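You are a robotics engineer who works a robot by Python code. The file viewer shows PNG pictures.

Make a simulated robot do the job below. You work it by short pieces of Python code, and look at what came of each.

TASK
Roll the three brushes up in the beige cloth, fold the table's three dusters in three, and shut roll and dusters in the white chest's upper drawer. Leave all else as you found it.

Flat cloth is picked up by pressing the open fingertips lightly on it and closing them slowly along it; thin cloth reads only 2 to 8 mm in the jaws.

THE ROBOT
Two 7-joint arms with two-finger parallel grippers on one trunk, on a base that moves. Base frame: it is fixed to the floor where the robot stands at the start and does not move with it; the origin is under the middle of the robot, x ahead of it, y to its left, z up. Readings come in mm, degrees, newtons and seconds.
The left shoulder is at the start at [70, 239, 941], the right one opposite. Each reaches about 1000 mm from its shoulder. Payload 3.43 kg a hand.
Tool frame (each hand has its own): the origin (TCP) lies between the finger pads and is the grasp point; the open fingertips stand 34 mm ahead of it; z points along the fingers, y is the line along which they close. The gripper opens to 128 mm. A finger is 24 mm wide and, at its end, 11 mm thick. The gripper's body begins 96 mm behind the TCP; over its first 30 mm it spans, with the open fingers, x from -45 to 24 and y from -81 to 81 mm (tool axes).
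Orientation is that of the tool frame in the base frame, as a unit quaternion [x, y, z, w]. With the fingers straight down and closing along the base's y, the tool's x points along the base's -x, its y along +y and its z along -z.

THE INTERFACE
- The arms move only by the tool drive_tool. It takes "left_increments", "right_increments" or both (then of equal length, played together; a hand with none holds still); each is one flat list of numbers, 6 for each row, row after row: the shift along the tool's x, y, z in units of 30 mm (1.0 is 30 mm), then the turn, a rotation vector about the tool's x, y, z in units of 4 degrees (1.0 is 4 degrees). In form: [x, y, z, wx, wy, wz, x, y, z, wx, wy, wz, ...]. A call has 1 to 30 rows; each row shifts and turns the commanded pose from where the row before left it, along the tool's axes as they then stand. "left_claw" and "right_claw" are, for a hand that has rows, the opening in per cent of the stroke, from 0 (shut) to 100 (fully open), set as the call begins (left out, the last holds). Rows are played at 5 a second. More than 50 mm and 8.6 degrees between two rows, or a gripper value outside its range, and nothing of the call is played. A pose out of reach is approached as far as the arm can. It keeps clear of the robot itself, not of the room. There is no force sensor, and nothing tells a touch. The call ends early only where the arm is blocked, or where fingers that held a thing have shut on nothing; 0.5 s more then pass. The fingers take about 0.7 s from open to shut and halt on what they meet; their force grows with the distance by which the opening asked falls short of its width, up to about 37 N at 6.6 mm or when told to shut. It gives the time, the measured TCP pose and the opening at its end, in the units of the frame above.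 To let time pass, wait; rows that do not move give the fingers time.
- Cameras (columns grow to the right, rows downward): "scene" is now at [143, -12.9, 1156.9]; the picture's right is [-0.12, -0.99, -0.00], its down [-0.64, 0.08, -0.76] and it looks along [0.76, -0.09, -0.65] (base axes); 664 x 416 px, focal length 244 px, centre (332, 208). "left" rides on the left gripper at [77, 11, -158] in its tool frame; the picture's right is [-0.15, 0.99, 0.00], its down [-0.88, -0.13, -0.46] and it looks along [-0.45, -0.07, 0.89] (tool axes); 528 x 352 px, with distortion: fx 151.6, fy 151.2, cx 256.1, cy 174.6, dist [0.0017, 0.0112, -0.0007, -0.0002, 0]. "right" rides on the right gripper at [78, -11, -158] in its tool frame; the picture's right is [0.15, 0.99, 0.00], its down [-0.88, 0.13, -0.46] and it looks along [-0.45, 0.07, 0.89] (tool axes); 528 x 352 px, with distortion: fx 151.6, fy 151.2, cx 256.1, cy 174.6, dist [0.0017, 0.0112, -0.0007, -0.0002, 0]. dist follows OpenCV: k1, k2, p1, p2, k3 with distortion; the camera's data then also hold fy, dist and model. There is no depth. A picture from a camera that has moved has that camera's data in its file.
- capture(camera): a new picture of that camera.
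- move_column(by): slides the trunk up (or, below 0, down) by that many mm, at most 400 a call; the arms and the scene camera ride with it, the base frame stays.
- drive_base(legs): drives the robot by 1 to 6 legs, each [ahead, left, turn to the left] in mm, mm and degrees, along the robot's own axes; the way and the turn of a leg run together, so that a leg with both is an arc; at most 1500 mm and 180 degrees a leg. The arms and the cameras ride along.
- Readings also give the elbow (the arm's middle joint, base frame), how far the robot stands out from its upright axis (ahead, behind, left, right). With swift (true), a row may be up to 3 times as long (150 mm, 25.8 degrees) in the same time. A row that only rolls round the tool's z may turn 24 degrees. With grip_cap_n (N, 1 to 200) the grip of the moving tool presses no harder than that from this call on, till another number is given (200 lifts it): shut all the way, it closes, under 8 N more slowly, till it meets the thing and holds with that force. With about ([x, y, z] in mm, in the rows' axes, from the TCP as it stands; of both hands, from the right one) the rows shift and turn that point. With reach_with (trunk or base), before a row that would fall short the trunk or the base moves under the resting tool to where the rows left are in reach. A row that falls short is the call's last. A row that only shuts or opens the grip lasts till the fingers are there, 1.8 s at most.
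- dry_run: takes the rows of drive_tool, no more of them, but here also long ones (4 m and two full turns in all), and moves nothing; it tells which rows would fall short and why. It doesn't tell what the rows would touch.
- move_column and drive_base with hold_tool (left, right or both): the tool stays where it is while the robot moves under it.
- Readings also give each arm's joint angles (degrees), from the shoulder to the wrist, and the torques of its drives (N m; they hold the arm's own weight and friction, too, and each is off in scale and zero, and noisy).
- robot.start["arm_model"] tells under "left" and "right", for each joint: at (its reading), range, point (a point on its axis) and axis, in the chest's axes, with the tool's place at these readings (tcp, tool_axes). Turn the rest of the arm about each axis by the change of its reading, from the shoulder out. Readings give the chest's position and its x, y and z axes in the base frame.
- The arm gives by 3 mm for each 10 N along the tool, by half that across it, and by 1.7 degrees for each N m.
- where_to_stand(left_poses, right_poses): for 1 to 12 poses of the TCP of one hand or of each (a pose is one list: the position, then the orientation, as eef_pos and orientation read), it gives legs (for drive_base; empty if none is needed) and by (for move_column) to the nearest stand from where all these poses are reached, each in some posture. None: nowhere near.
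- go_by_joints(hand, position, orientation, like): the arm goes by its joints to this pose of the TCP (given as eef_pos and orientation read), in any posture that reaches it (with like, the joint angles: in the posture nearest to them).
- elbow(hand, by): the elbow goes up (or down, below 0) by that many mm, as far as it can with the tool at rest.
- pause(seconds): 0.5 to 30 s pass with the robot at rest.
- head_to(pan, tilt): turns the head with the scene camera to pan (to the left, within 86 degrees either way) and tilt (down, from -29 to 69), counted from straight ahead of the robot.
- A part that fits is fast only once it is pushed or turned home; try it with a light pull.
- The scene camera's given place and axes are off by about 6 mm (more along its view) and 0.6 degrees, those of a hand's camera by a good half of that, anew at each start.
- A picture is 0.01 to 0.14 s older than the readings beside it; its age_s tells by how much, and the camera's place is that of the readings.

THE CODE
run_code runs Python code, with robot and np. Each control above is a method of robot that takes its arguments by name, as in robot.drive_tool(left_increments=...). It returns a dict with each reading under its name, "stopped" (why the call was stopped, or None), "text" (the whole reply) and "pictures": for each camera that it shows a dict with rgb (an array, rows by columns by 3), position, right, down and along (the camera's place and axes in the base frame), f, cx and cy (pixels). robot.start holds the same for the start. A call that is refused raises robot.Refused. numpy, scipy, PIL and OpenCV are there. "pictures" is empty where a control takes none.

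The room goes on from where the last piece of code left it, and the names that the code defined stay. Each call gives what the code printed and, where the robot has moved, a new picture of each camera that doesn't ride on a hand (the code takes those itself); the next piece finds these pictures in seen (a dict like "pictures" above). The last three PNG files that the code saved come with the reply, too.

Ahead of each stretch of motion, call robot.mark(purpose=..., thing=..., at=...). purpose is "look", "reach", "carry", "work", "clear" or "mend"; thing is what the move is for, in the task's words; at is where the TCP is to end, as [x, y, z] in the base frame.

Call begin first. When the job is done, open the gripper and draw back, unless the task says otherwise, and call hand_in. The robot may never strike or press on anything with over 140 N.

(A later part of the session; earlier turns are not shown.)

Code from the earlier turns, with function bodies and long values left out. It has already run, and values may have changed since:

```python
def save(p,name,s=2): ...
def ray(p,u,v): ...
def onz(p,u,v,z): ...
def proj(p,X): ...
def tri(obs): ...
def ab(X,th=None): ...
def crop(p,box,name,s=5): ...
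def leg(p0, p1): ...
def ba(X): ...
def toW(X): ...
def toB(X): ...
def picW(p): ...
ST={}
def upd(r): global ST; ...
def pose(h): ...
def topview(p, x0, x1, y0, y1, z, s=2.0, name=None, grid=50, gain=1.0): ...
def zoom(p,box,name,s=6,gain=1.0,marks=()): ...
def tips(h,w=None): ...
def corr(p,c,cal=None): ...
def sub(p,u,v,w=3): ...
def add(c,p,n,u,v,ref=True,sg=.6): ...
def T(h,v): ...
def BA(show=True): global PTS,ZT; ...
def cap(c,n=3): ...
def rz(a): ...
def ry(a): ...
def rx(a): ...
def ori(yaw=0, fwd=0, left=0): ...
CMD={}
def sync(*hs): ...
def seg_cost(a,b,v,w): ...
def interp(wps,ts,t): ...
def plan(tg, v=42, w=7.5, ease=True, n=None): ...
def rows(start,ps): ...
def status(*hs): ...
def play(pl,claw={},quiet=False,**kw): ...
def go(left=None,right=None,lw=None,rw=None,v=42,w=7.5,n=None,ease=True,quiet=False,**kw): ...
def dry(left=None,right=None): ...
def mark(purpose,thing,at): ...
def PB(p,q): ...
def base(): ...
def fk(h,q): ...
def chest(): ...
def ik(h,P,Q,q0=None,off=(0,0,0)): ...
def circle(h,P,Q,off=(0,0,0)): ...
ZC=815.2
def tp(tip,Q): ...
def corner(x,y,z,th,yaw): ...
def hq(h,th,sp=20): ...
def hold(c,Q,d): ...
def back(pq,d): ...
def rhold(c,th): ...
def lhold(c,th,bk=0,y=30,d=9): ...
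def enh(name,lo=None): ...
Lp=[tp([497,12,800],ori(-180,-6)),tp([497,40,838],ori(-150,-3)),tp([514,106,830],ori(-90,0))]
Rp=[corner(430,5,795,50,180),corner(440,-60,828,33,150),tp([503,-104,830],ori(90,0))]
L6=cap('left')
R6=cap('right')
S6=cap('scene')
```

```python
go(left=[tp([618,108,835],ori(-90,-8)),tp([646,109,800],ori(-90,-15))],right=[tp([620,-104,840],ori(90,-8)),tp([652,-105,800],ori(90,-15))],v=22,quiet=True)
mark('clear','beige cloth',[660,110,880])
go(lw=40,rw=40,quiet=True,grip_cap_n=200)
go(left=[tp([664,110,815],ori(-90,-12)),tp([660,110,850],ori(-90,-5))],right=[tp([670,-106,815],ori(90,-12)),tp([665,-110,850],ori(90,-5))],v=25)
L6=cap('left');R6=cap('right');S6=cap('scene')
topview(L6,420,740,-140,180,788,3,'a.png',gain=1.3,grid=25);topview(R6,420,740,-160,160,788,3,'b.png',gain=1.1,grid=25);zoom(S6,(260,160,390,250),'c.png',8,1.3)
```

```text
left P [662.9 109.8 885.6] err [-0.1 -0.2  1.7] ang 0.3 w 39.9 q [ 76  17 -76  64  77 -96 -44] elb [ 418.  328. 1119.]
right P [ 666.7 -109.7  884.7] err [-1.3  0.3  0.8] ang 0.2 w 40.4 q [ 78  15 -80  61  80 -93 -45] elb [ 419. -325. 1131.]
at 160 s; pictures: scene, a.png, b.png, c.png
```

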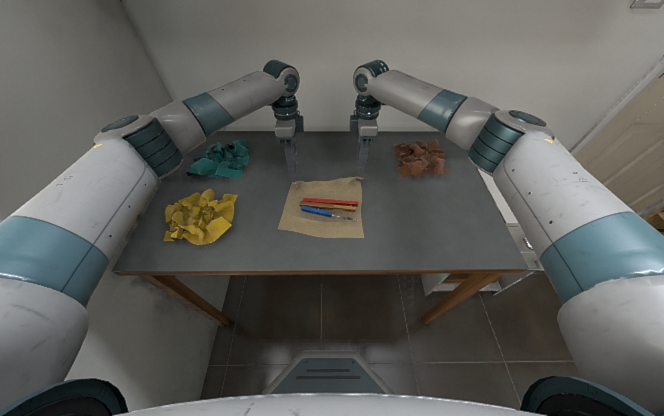

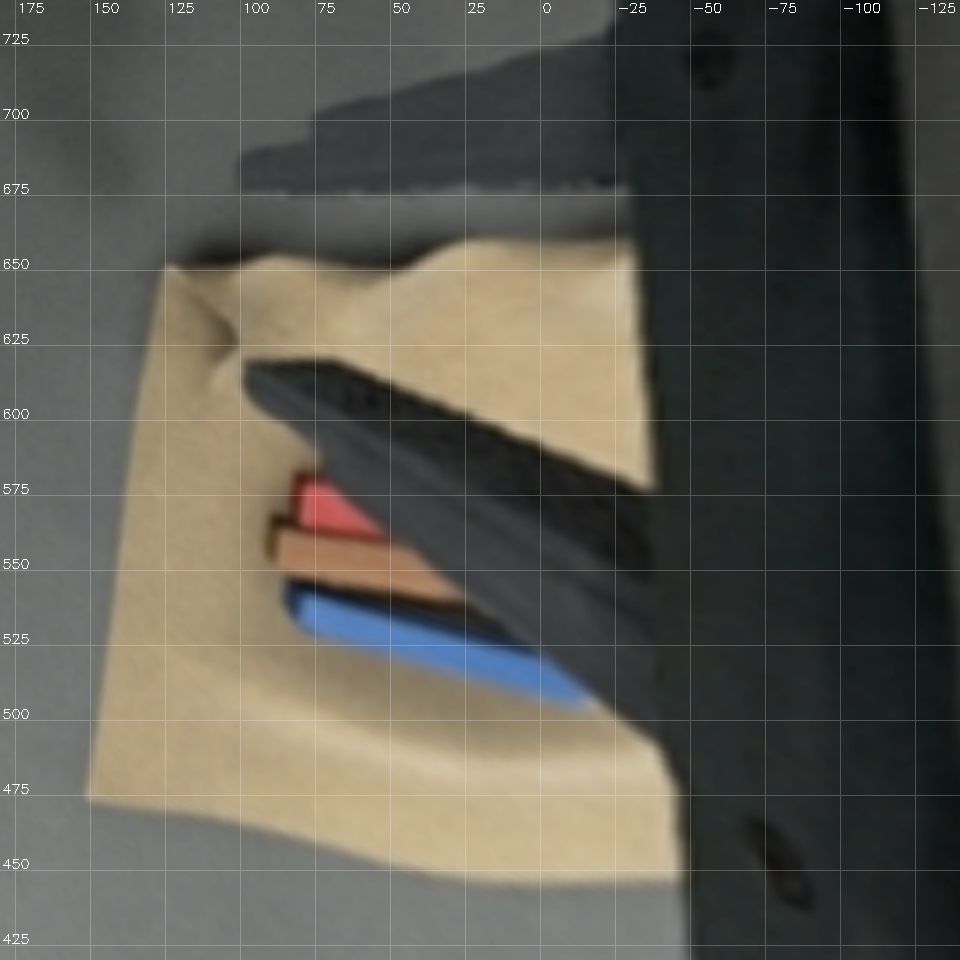

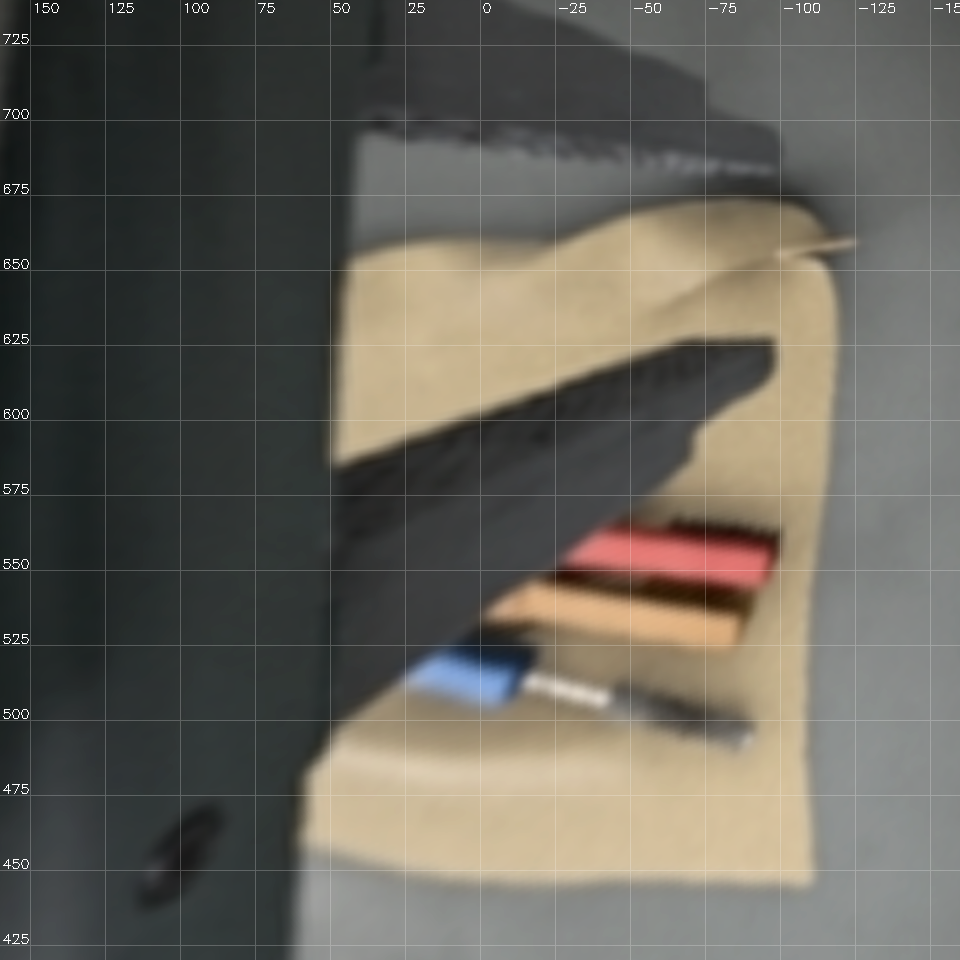

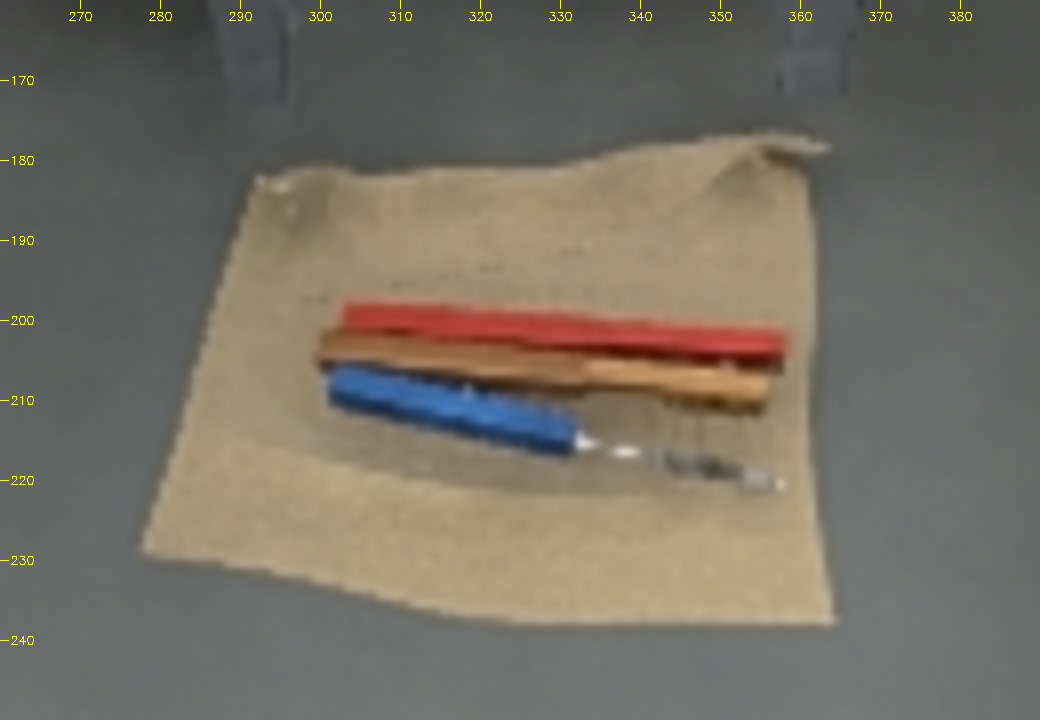

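```python
mark('reach','blue brush',[501,-60,820])
go(left=[tp([560,130,880],ori(-135,0)),tp([480,150,870],ori(-180,0))],right=[tp([570,-85,850],ori(83,0)),tp([501,-60,825],ori(76.7,0))],lw=44,rw=26,w=8.2)
L6=cap('left');R6=cap('right');S6=cap('scene')
topview(L6,440,700,-140,180,790,3.5,'a.png',gain=1.3,grid=25);topview(R6,420,700,-160,100,788,3.5,'b.png',gain=1.1,grid=25)
```

```text
left P [480.4 150.4 905.3] err [0.4 0.4 1.3] ang 0.6 w 43.9 q [  75   37  -81  114   79  -94 -105] elb [ 359.  469. 1122.]
right P [500.3 -60.  859.1] err [-0.7  0.   0.1] ang 0.5 w 26.2 q [ 71  23 -82 102  73 -94   0] elb [ 391. -380. 1082.]
at 164 s; pictures: scene, a.png, b.png
```

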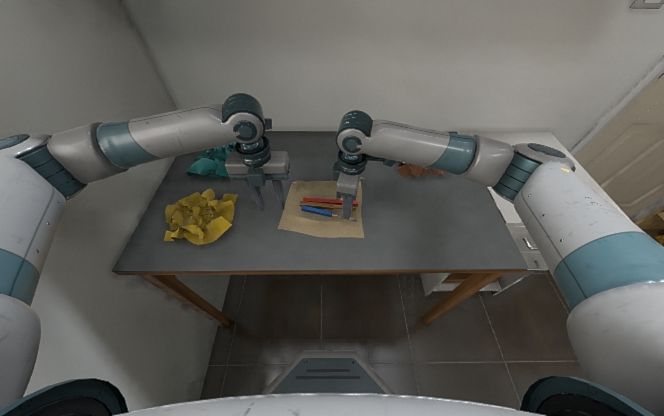

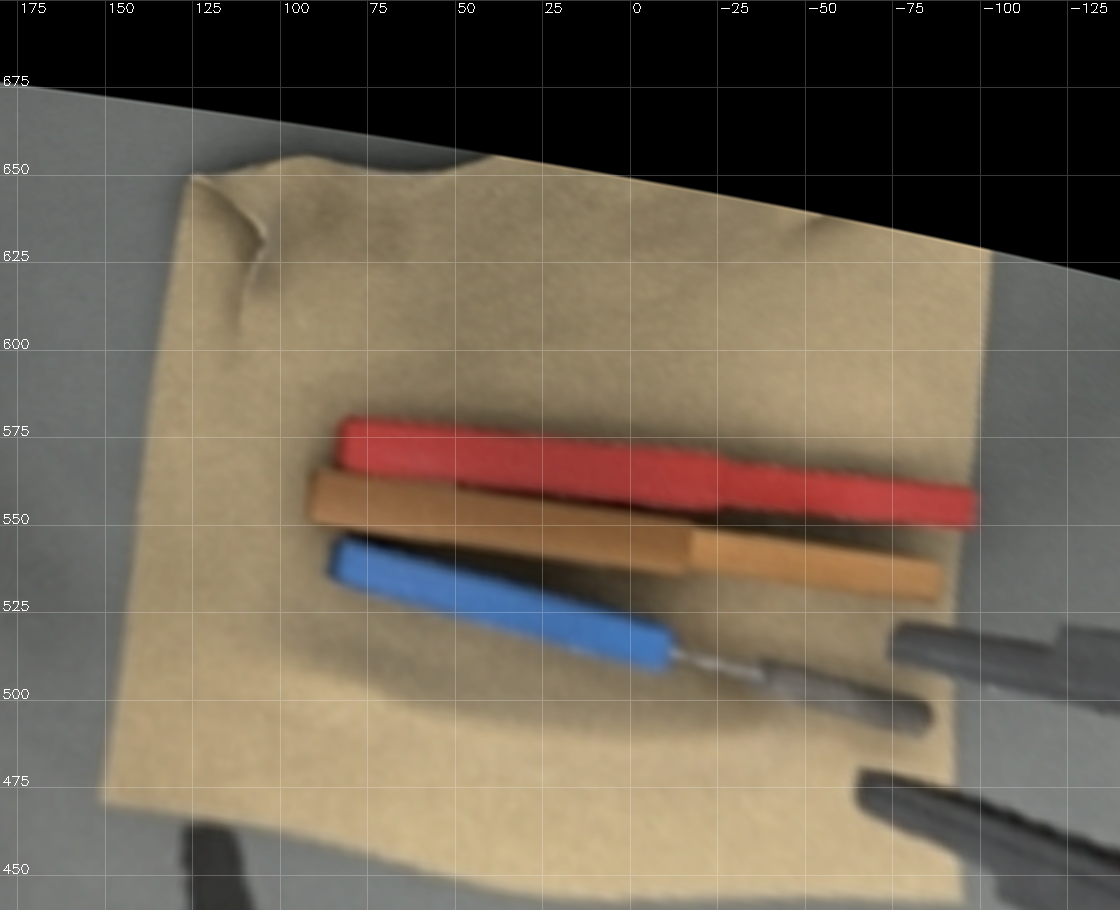

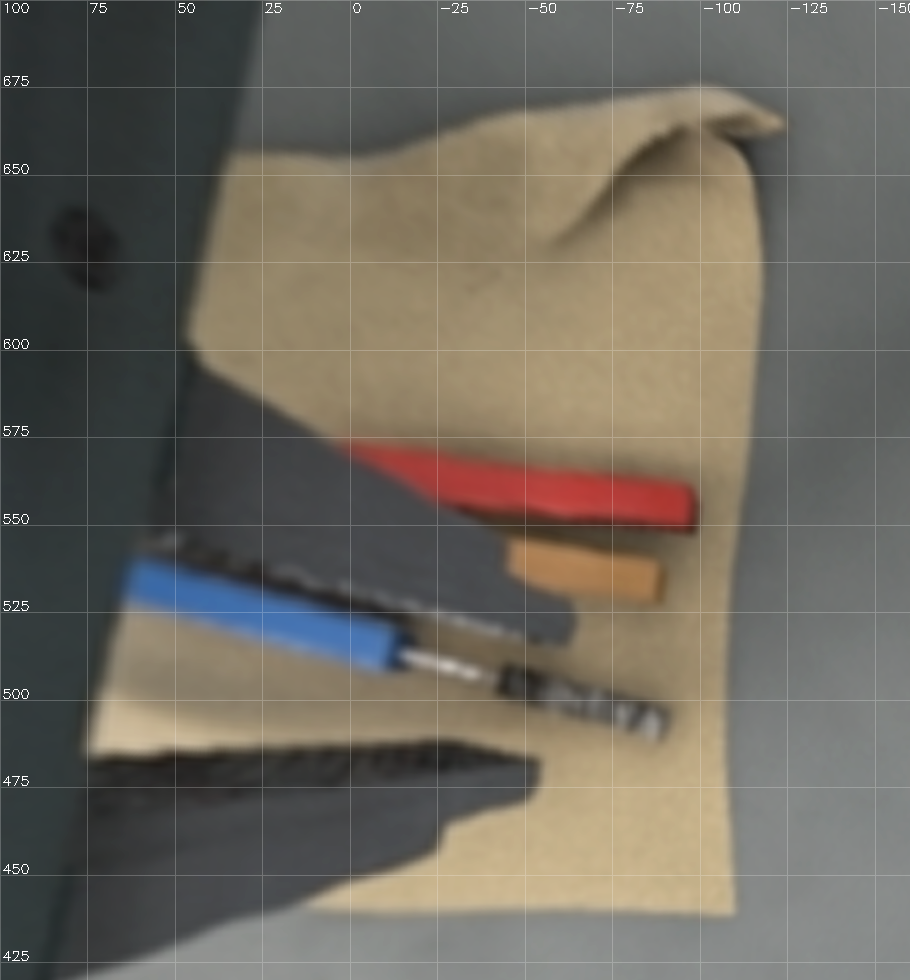

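```python
go(right=[tp([503,-54,783.8],ori(76.7,0))],v=20,quiet=True)
go(rw=0,grip_cap_n=20)
mark('carry','blue brush',[549.5,-54,840])
Qb=rx(-2.5)*ori(83.7,0)
go(right=[tp([503,-54,812],ori(77,0)),tp([530,-54,818],ori(82,0)),tp([549.5,-54,813],Qb)],v=15)
L6=cap('left');R6=cap('right');S6=cap('scene')
topview(L6,440,700,-140,180,800,3.5,'a.png',gain=1.3,grid=25);zoom(L6,(180,20,480,160),'b.png',4,1.4);zoom(S6,(260,160,390,250),'c.png',8,1.3)
```

```text
right P [502.1 -54.3 818.1] err [-0.9 -0.3  0.3] ang 0.2 w 11.1 q [ 68  22 -83 100  69 -91  -1] elb [ 384. -374. 1060.]
right P [548.6 -52.3 847.2] err [-0.9  0.2  0.2] ang 0.4 w 10.9 q [ 72  19 -83  91  72 -93 -13] elb [ 402. -351. 1087.]
at 168 s; pictures: scene, a.png, b.png, c.png
```

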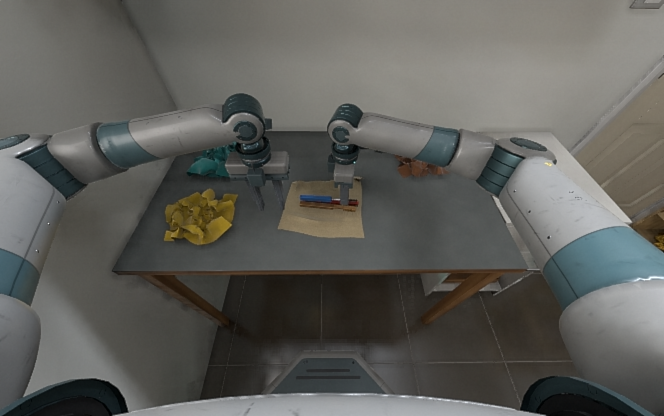

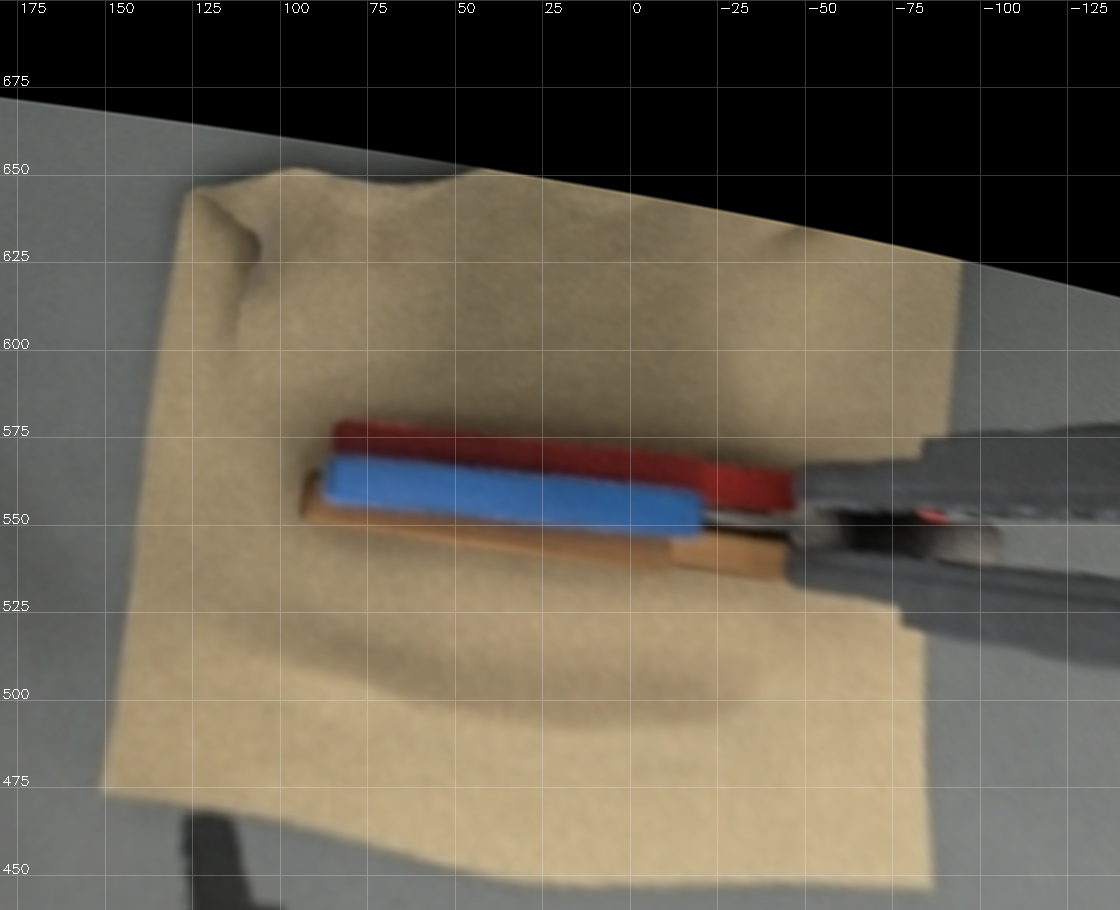

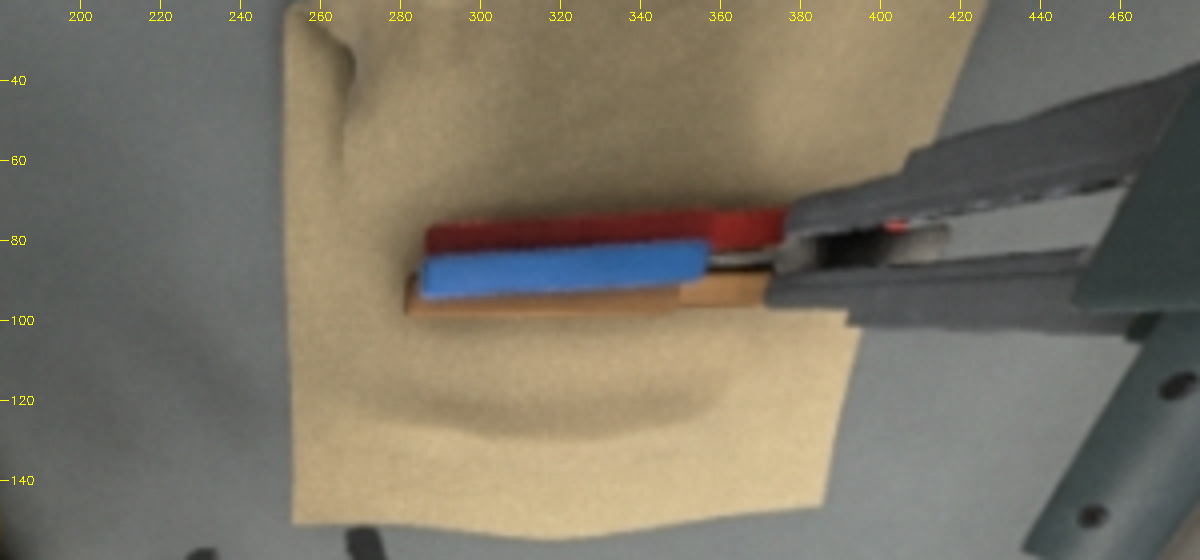

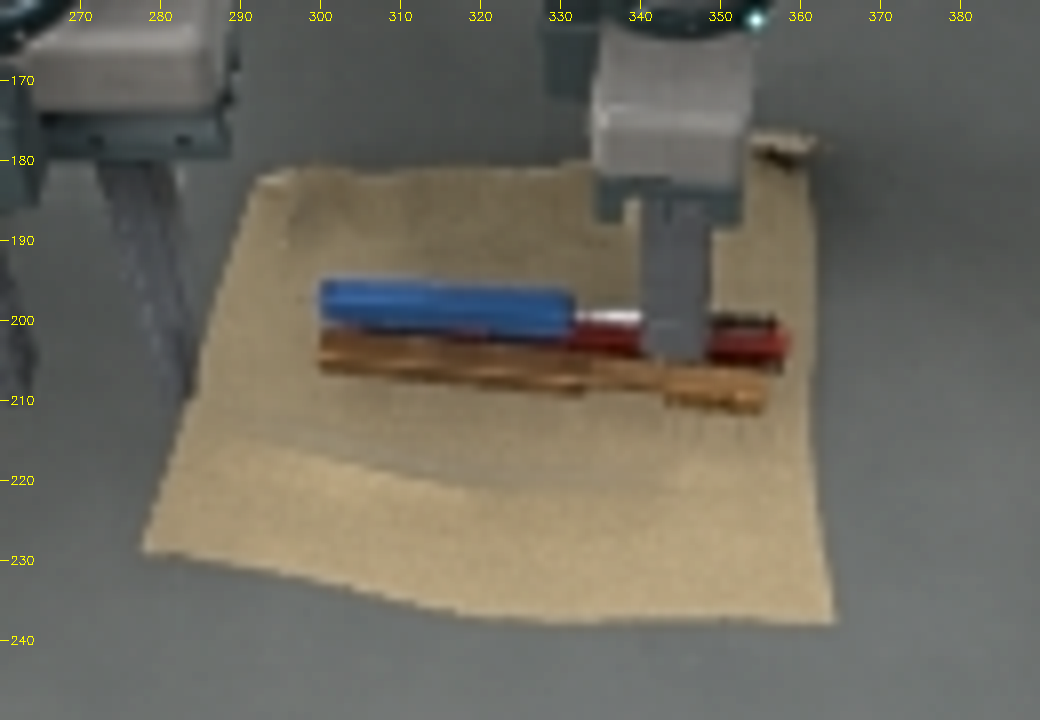

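```python
go(right=[tp([551,-54,803.5],Qb)],n=2)
go(rw=17,quiet=True)
mark('work','three brushes, centring on the cloth',[545,-94,822])
Qp=ori(83.7,0)
go(right=[tp([551,-58,820],Qp),tp([543,-114,818],Qp)],v=25,quiet=True)
go(right=[tp([542,-117,788],Qp),tp([543,-110,788],Qp)],rw=5,v=18,quiet=True)
go(right=[tp([545,-93,788],Qp)],v=8)
L6=cap('left');R6=cap('right');S6=cap('scene')
topview(L6,440,700,-140,180,795,3.5,'a.png',gain=1.3,grid=25);zoom(S6,(260,160,390,250),'c.png',8,1.3)
```

```text
right P [549.7 -52.  838.2] err [-1.3  0.5  0.7] ang 0.4 w 10.9 q [ 72  18 -83  90  71 -93 -13] elb [ 401. -348. 1083.]
right P [544.2 -93.5 822.8] err [-0.8 -0.5  0.8] ang 0.2 w 6.1 q [ 69  25 -83  94  71 -90 -16] elb [ 383. -392. 1074.]
at 174 s; pictures: scene, a.png, c.png
```

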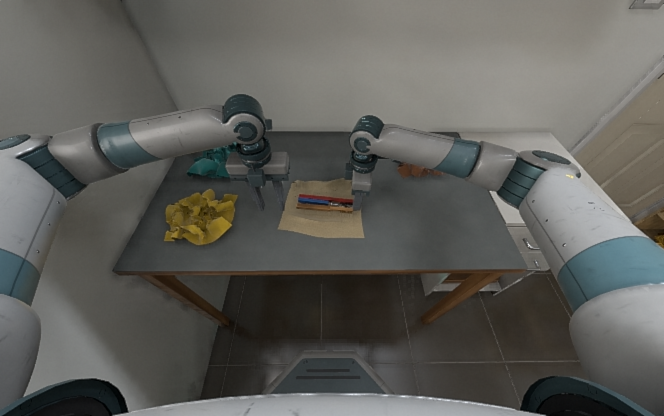

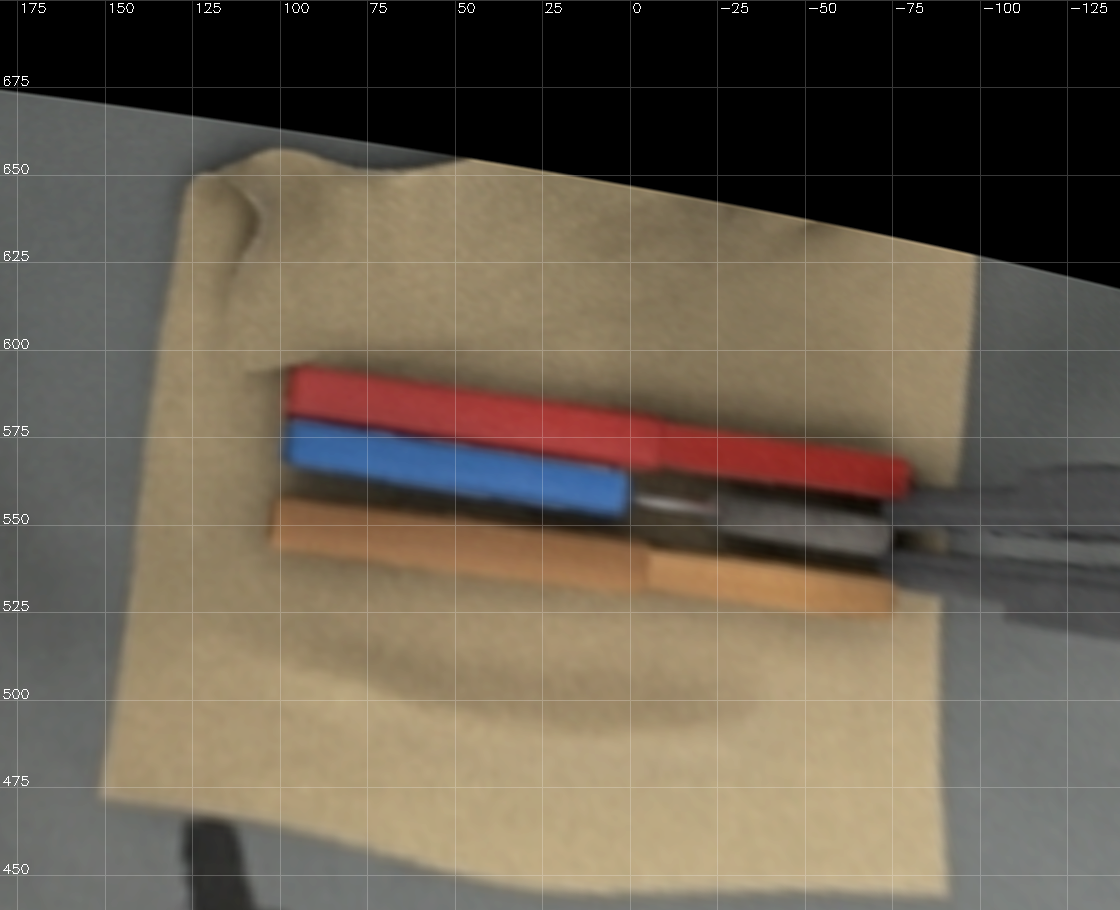

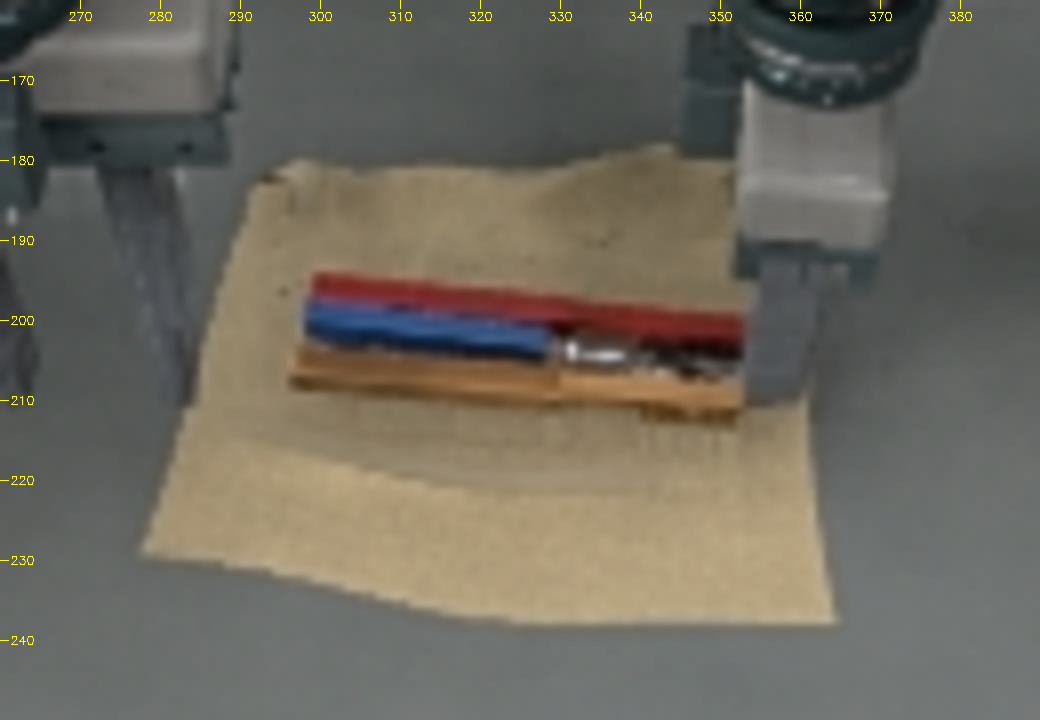

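```python
mark('reach','beige cloth, near corners',[444,-81,ZC])
go(left=[tp([478,140,850],ori(-183)),tp([473,124,800],ori(-186)),tp([472.5,123,778.5],ori(-186))],
   right=[tp([543,-103,815],Qp),tp([447,-82,805],ori(177)),tp([444.5,-81,778.2],ori(179))],lw=38,rw=38,w=8.2)
L6=cap('left');R6=cap('right')
zoom(L6,(170,80,330,200),'a.png',7,1.5);zoom(R6,(170,80,330,200),'b.png',7,1.3)
```

```text
left P [472.7 122.9 815.5] err [ 0.2 -0.1  3. ] ang 0.3 w 37.9 q [  68   33  -86  110   70  -88 -110] elb [ 359.  443. 1073.]
right P [444.1 -81.4 815. ] err [-0.4 -0.4  2.8] ang 0.3 w 38.1 q [ 72  27 -94 112  71 -85 -94] elb [ 381. -412. 1092.]
at 177 s; pictures: scene, a.png, b.png
```

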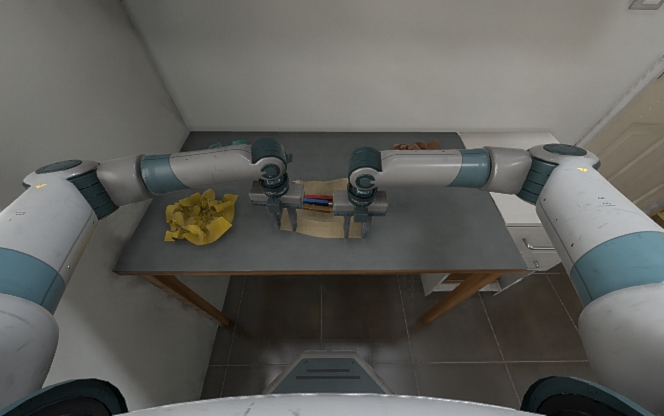

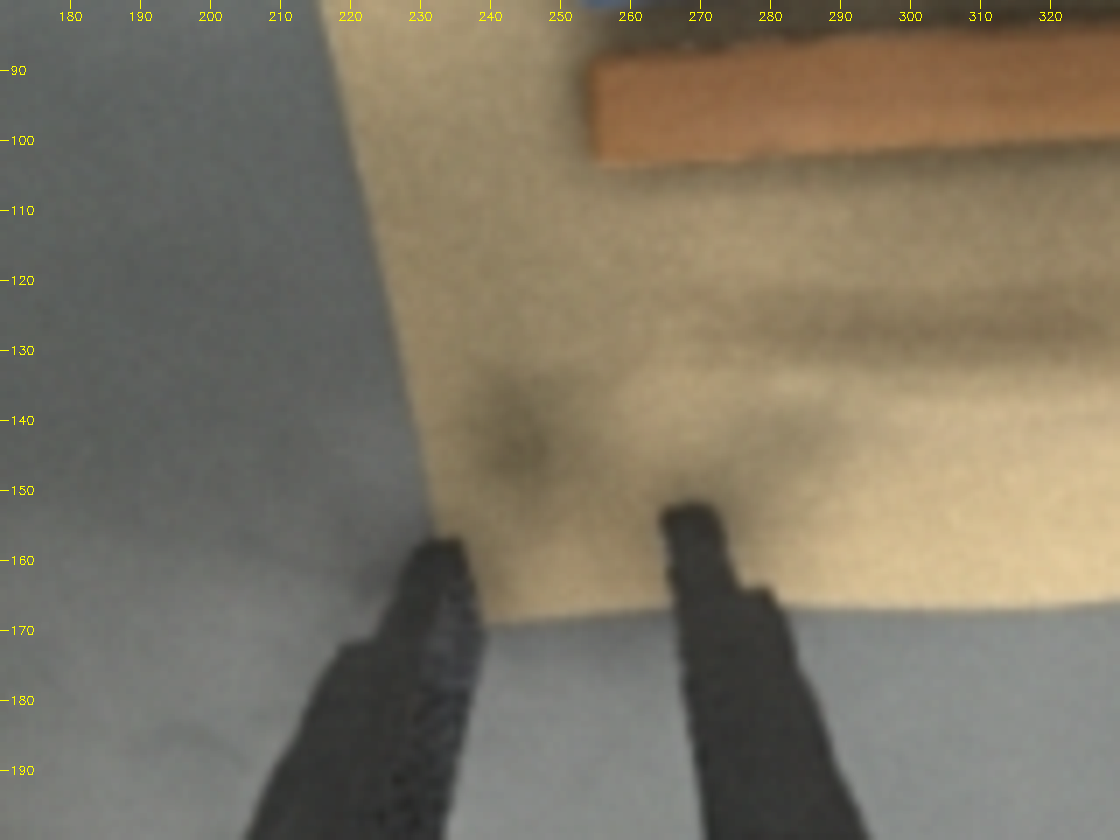

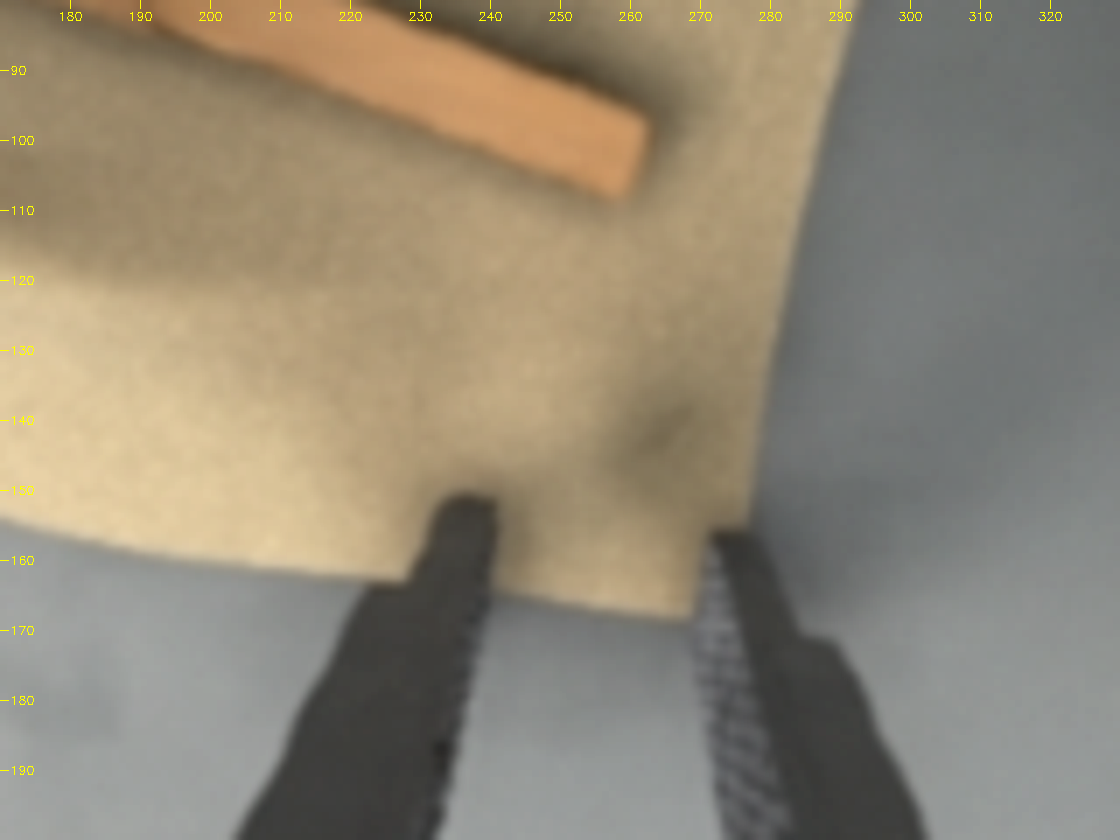

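```python
mark('work','beige cloth, short end over the brushes',[596,96,836])
go(left=[tp([471.7,116,778.7],ori(-186))],right=[tp([444.5,-74,778.4],ori(179))],lw=22,rw=22,grip_cap_n=15,n=1,quiet=True)
go(left=[tp([471,109,779],ori(-186))],right=[tp([444.5,-67,778.7],ori(179))],lw=0,rw=0,grip_cap_n=25,n=3)
assert ST['left_grip_width']>1.2 and ST['right_grip_width']>1.2
Lp=[tp([482,107,810],ori(-186,-3)),tp([522,102,838],ori(-186,-14)),tp([560,98,832],ori(-186,-25)),tp([579,96,808],ori(-186,-30))]
Rp=[tp([458,-68,812],ori(177,-3)),tp([500,-72,842],ori(175,-14)),tp([540,-76,838],ori(174,-25)),tp([561,-78,816],ori(174,-30))]
dry(Lp,Rp)
go(left=Lp,right=Rp,v=18,w=6)
L6=cap('left');R6=cap('right');S6=cap('scene')
zoom(L6,(180,80,420,240),'a.png',5,1.5);zoom(R6,(90,80,330,240),'b.png',5,1.3);zoom(S6,(260,160,390,250),'c.png',8,1.3)
```

```text
left P [471.8 109.8 815.4] err [0.8 0.8 2.4] ang 0.3 w 0.0 q [  68   32  -86  109   69  -89 -109] elb [ 364.  432. 1071.]
right P [443.8 -68.1 814.9] err [-0.7 -1.1  2.2] ang 0.5 w 0.0 q [ 72  26 -94 111  71 -86 -93] elb [ 385. -399. 1090.]
Traceback (most recent call last):
  File "code61", line 5, in <module>
    assert ST['left_grip_width']>1.2 and ST['right_grip_width']>1.2
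           ^^^^^^^^^^^^^^^^^^^^^^^^^^^^^^^^^^^^^^^^^^^^^^^^^^^^^^^^
AssertionError
at 180 s; pictures: scene
```

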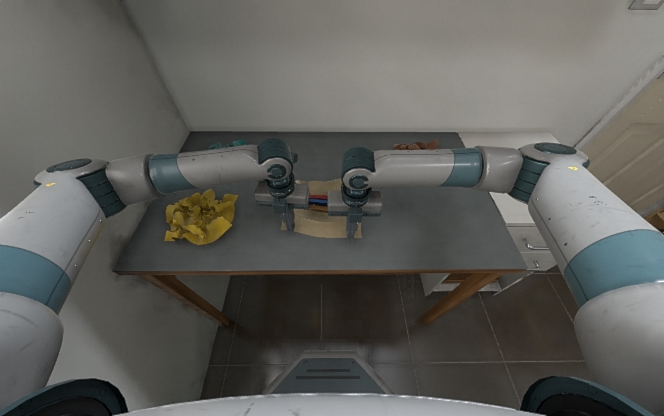

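```python
L6=cap('left');R6=cap('right')
zoom(L6,(170,80,330,200),'a.png',7,1.5);zoom(R6,(170,80,330,200),'b.png',7,1.3)
```

```text
at 180 s; pictures: a.png, b.png
```

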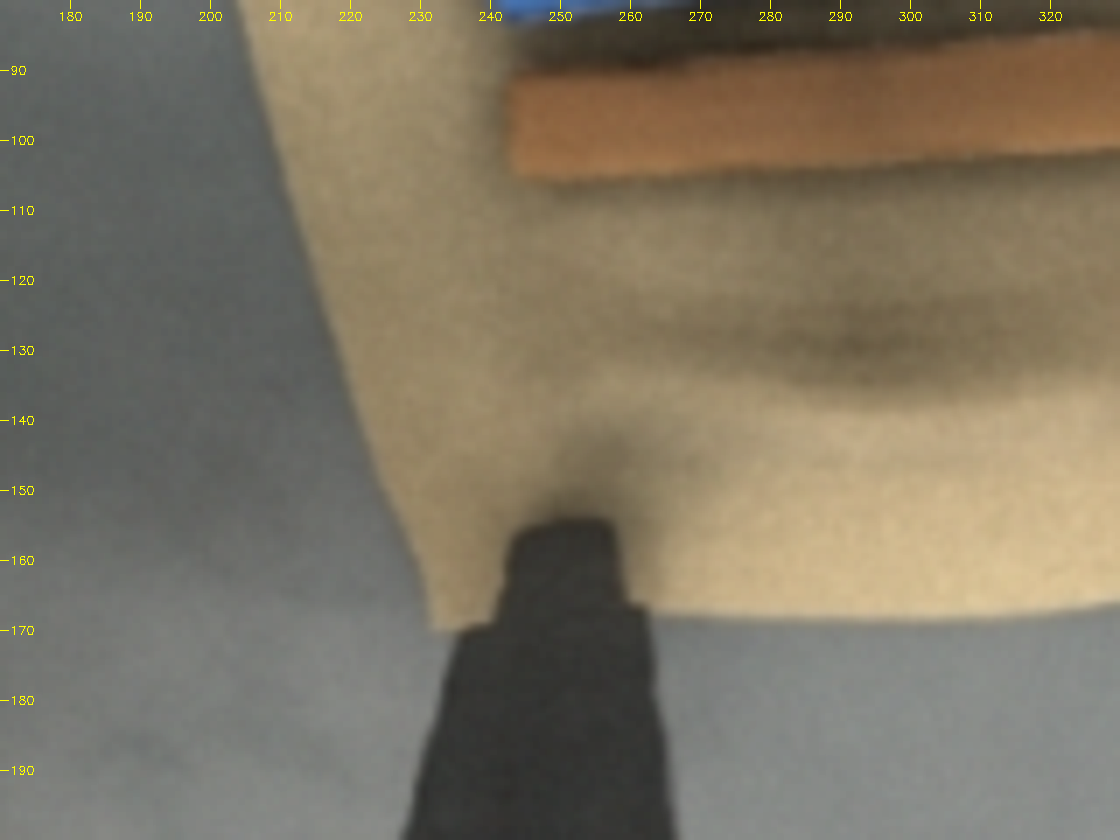

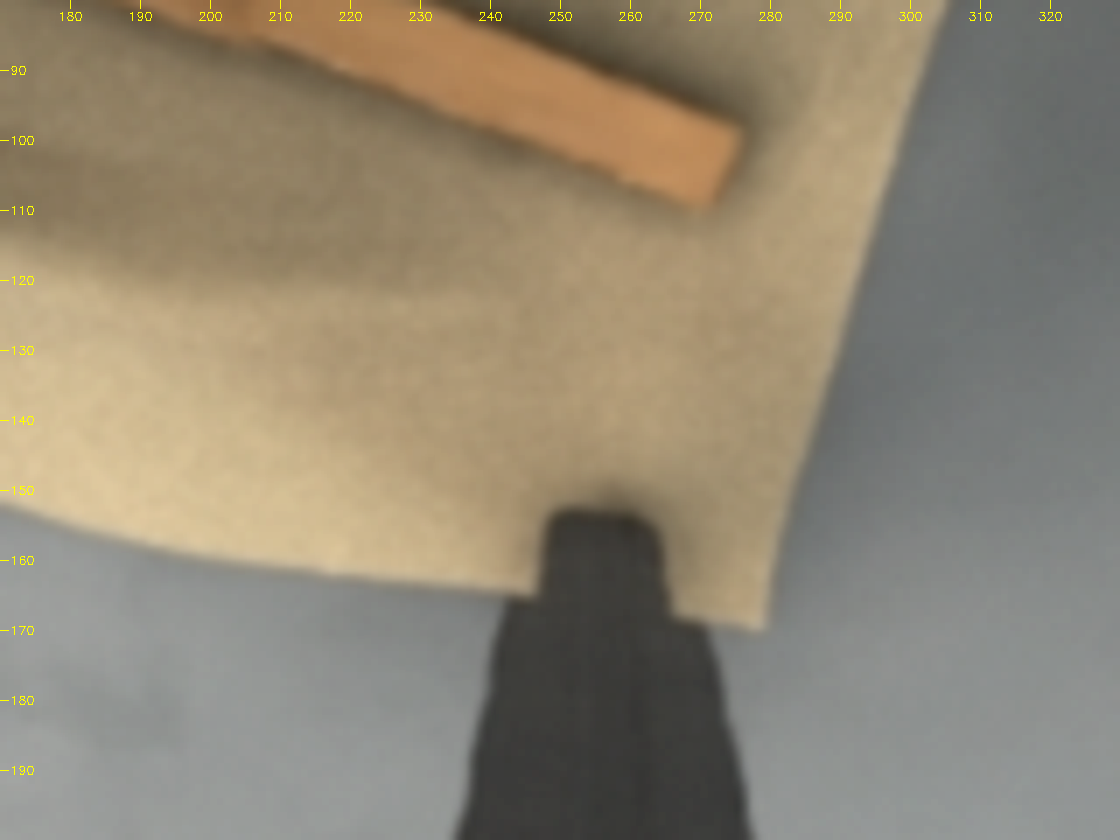

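```python
mark('mend','beige cloth, near corners',[477,110,ZC])
go(left=[tp([476,108,792],ori(-186))],right=[tp([451,-68,792],ori(179))],n=2,quiet=True)
go(lw=56,rw=56,quiet=True,grip_cap_n=200)
L6=cap('left');R6=cap('right')
topview(L6,420,560,40,180,781,5,'a.png',gain=1.3,grid=25);topview(R6,410,550,-140,0,781,5,'b.png',gain=1.1,grid=25)
```

```text
at 182 s; pictures: scene, a.png, b.png
```

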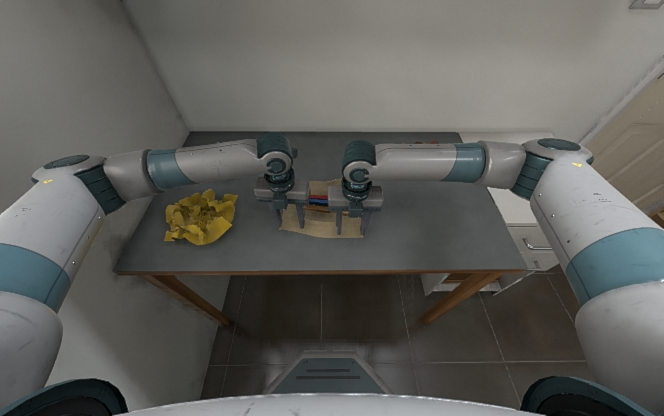

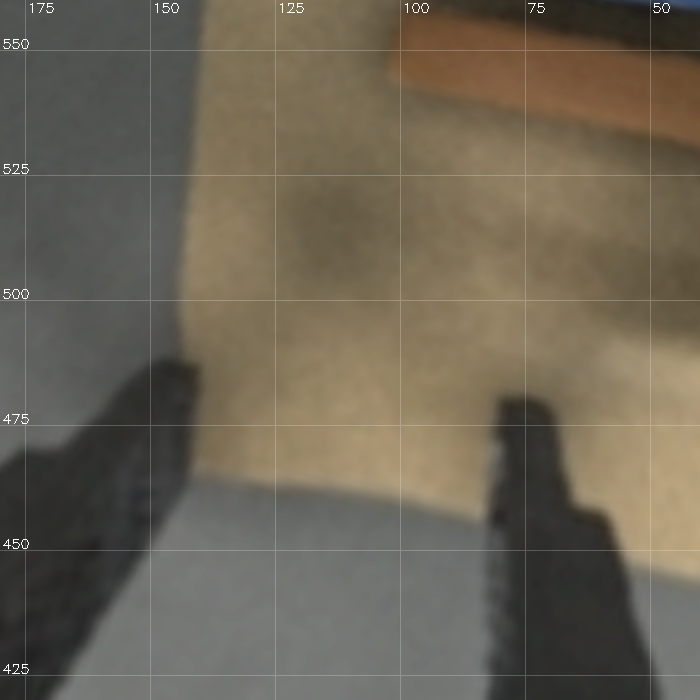

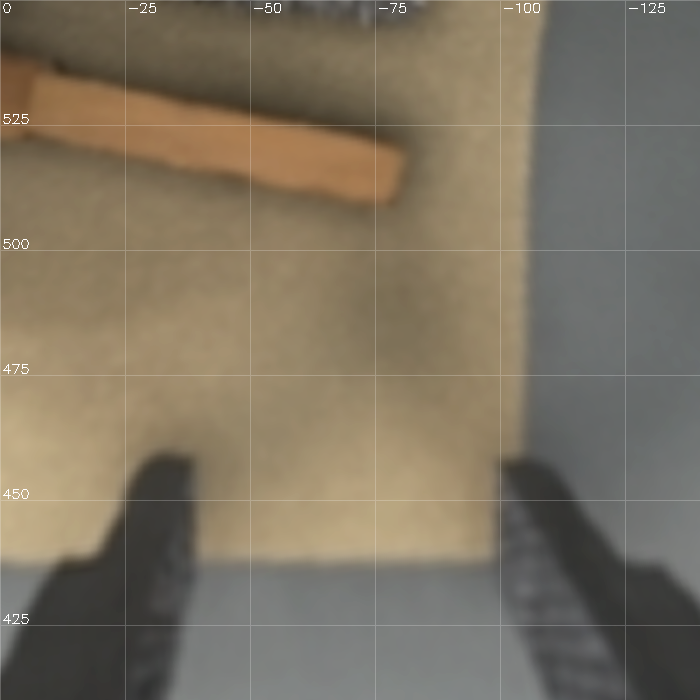

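```python
go(left=[tp([473,105,778.3],ori(-186))],right=[tp([448.5,-68,778],ori(179))],lw=52,rw=52,n=2,quiet=True)
go(left=[tp([473,102,778.3],ori(-186))],right=[tp([448.5,-65,778],ori(179))],lw=28,rw=28,grip_cap_n=15,n=1)
L6=cap('left');R6=cap('right')
zoom(L6,(170,80,330,200),'a.png',7,1.5);zoom(R6,(170,80,330,200),'b.png',7,1.3)
```

```text
left P [474.  102.5 815.5] err [1.  0.5 3.2] ang 0.3 w 27.9 q [  69   30  -87  108   70  -88 -108] elb [ 370.  425. 1074.]
right P [448.3 -64.2 815. ] err [-0.2  0.8  3. ] ang 0.3 w 28.5 q [ 73  25 -94 110  71 -85 -93] elb [ 388. -397. 1093.]
at 184 s; pictures: scene, a.png, b.png
```

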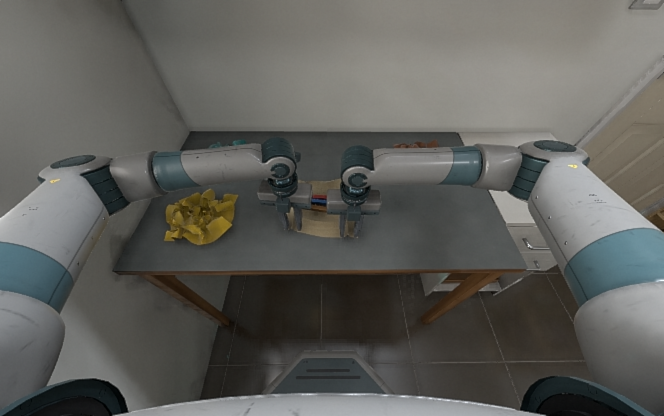

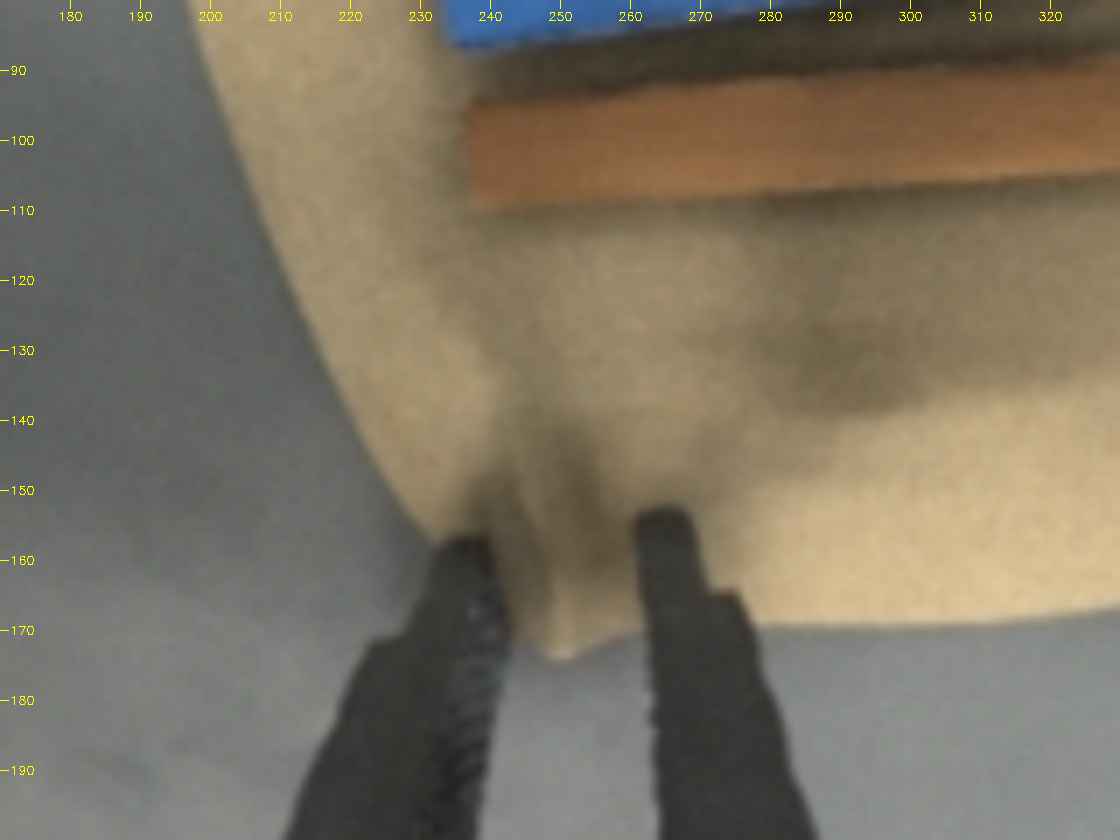

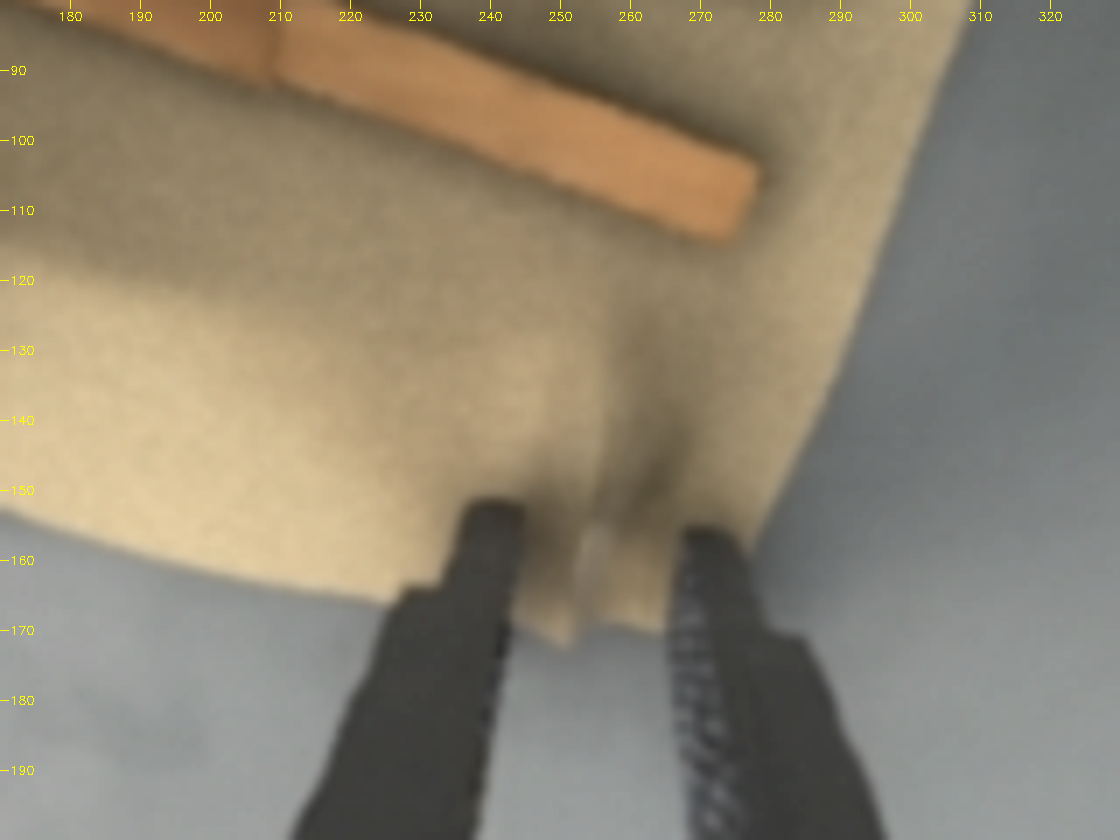

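```python
a=onz(L6,237,109.5,793);b=onz(R6,274,114.5,803);print(a,b)
mark('work','beige cloth, short end over the brushes',[582,88,836])
go(left=[tp([472.5,98,778.8],ori(-186))],right=[tp([448.5,-61,778.5],ori(179))],lw=0,rw=0,grip_cap_n=25,n=3)
assert ST['left_grip_width']>1.2 and ST['right_grip_width']>1.2
xl=a[0];xr=b[0]+2
Lp=[tp([xl-54,96,806],ori(-186,-3)),tp([xl-22,92,830],ori(-186,-14)),tp([xl+10,89,827],ori(-186,-25)),tp([xl+28,87,807],ori(-186,-30))]
Rp=[tp([xr-55,-61,808],ori(177,-3)),tp([xr-24,-65,833],ori(175,-14)),tp([xr+6,-68,832],ori(174,-25)),tp([xr+25,-70,816],ori(174,-30))]
go(left=Lp,right=Rp,v=18,w=6)
L6=cap('left');R6=cap('right');S6=cap('scene')
zoom(L6,(180,80,420,240),'a.png',5,1.5);zoom(R6,(90,80,330,240),'b.png',5,1.3);zoom(S6,(260,160,390,250),'c.png',8,1.3)
```

```text
[544.7 101.6 793. ] [510.8 -75.4 803. ]
left P [472.7  93.9 815.6] err [ 0.2 -4.1  2.8] ang 1.4 w 1.9 q [  68   30  -87  108   70  -88 -108] elb [ 370.  422. 1072.]
right P [448.1 -56.9 815.2] err [-0.4  4.1  2.7] ang 1.0 w 1.9 q [ 73  25 -94 110  71 -84 -93] elb [ 389. -393. 1092.]
left P [589.6  82.  838.9] err [-0.1 -5.   2.5] ang 1.0 w 2.1 q [  74    9  -83   47   94 -105 -146] elb [ 421.  268. 1099.]
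right P [554.2 -66.  847. ] err [-0.5  4.   1.6] ang 1.0 w 2.2 q [  75   11  -87   59  100 -102 -126] elb [ 418. -295. 1106.]
at 188 s; pictures: scene, a.png, b.png, c.png
```

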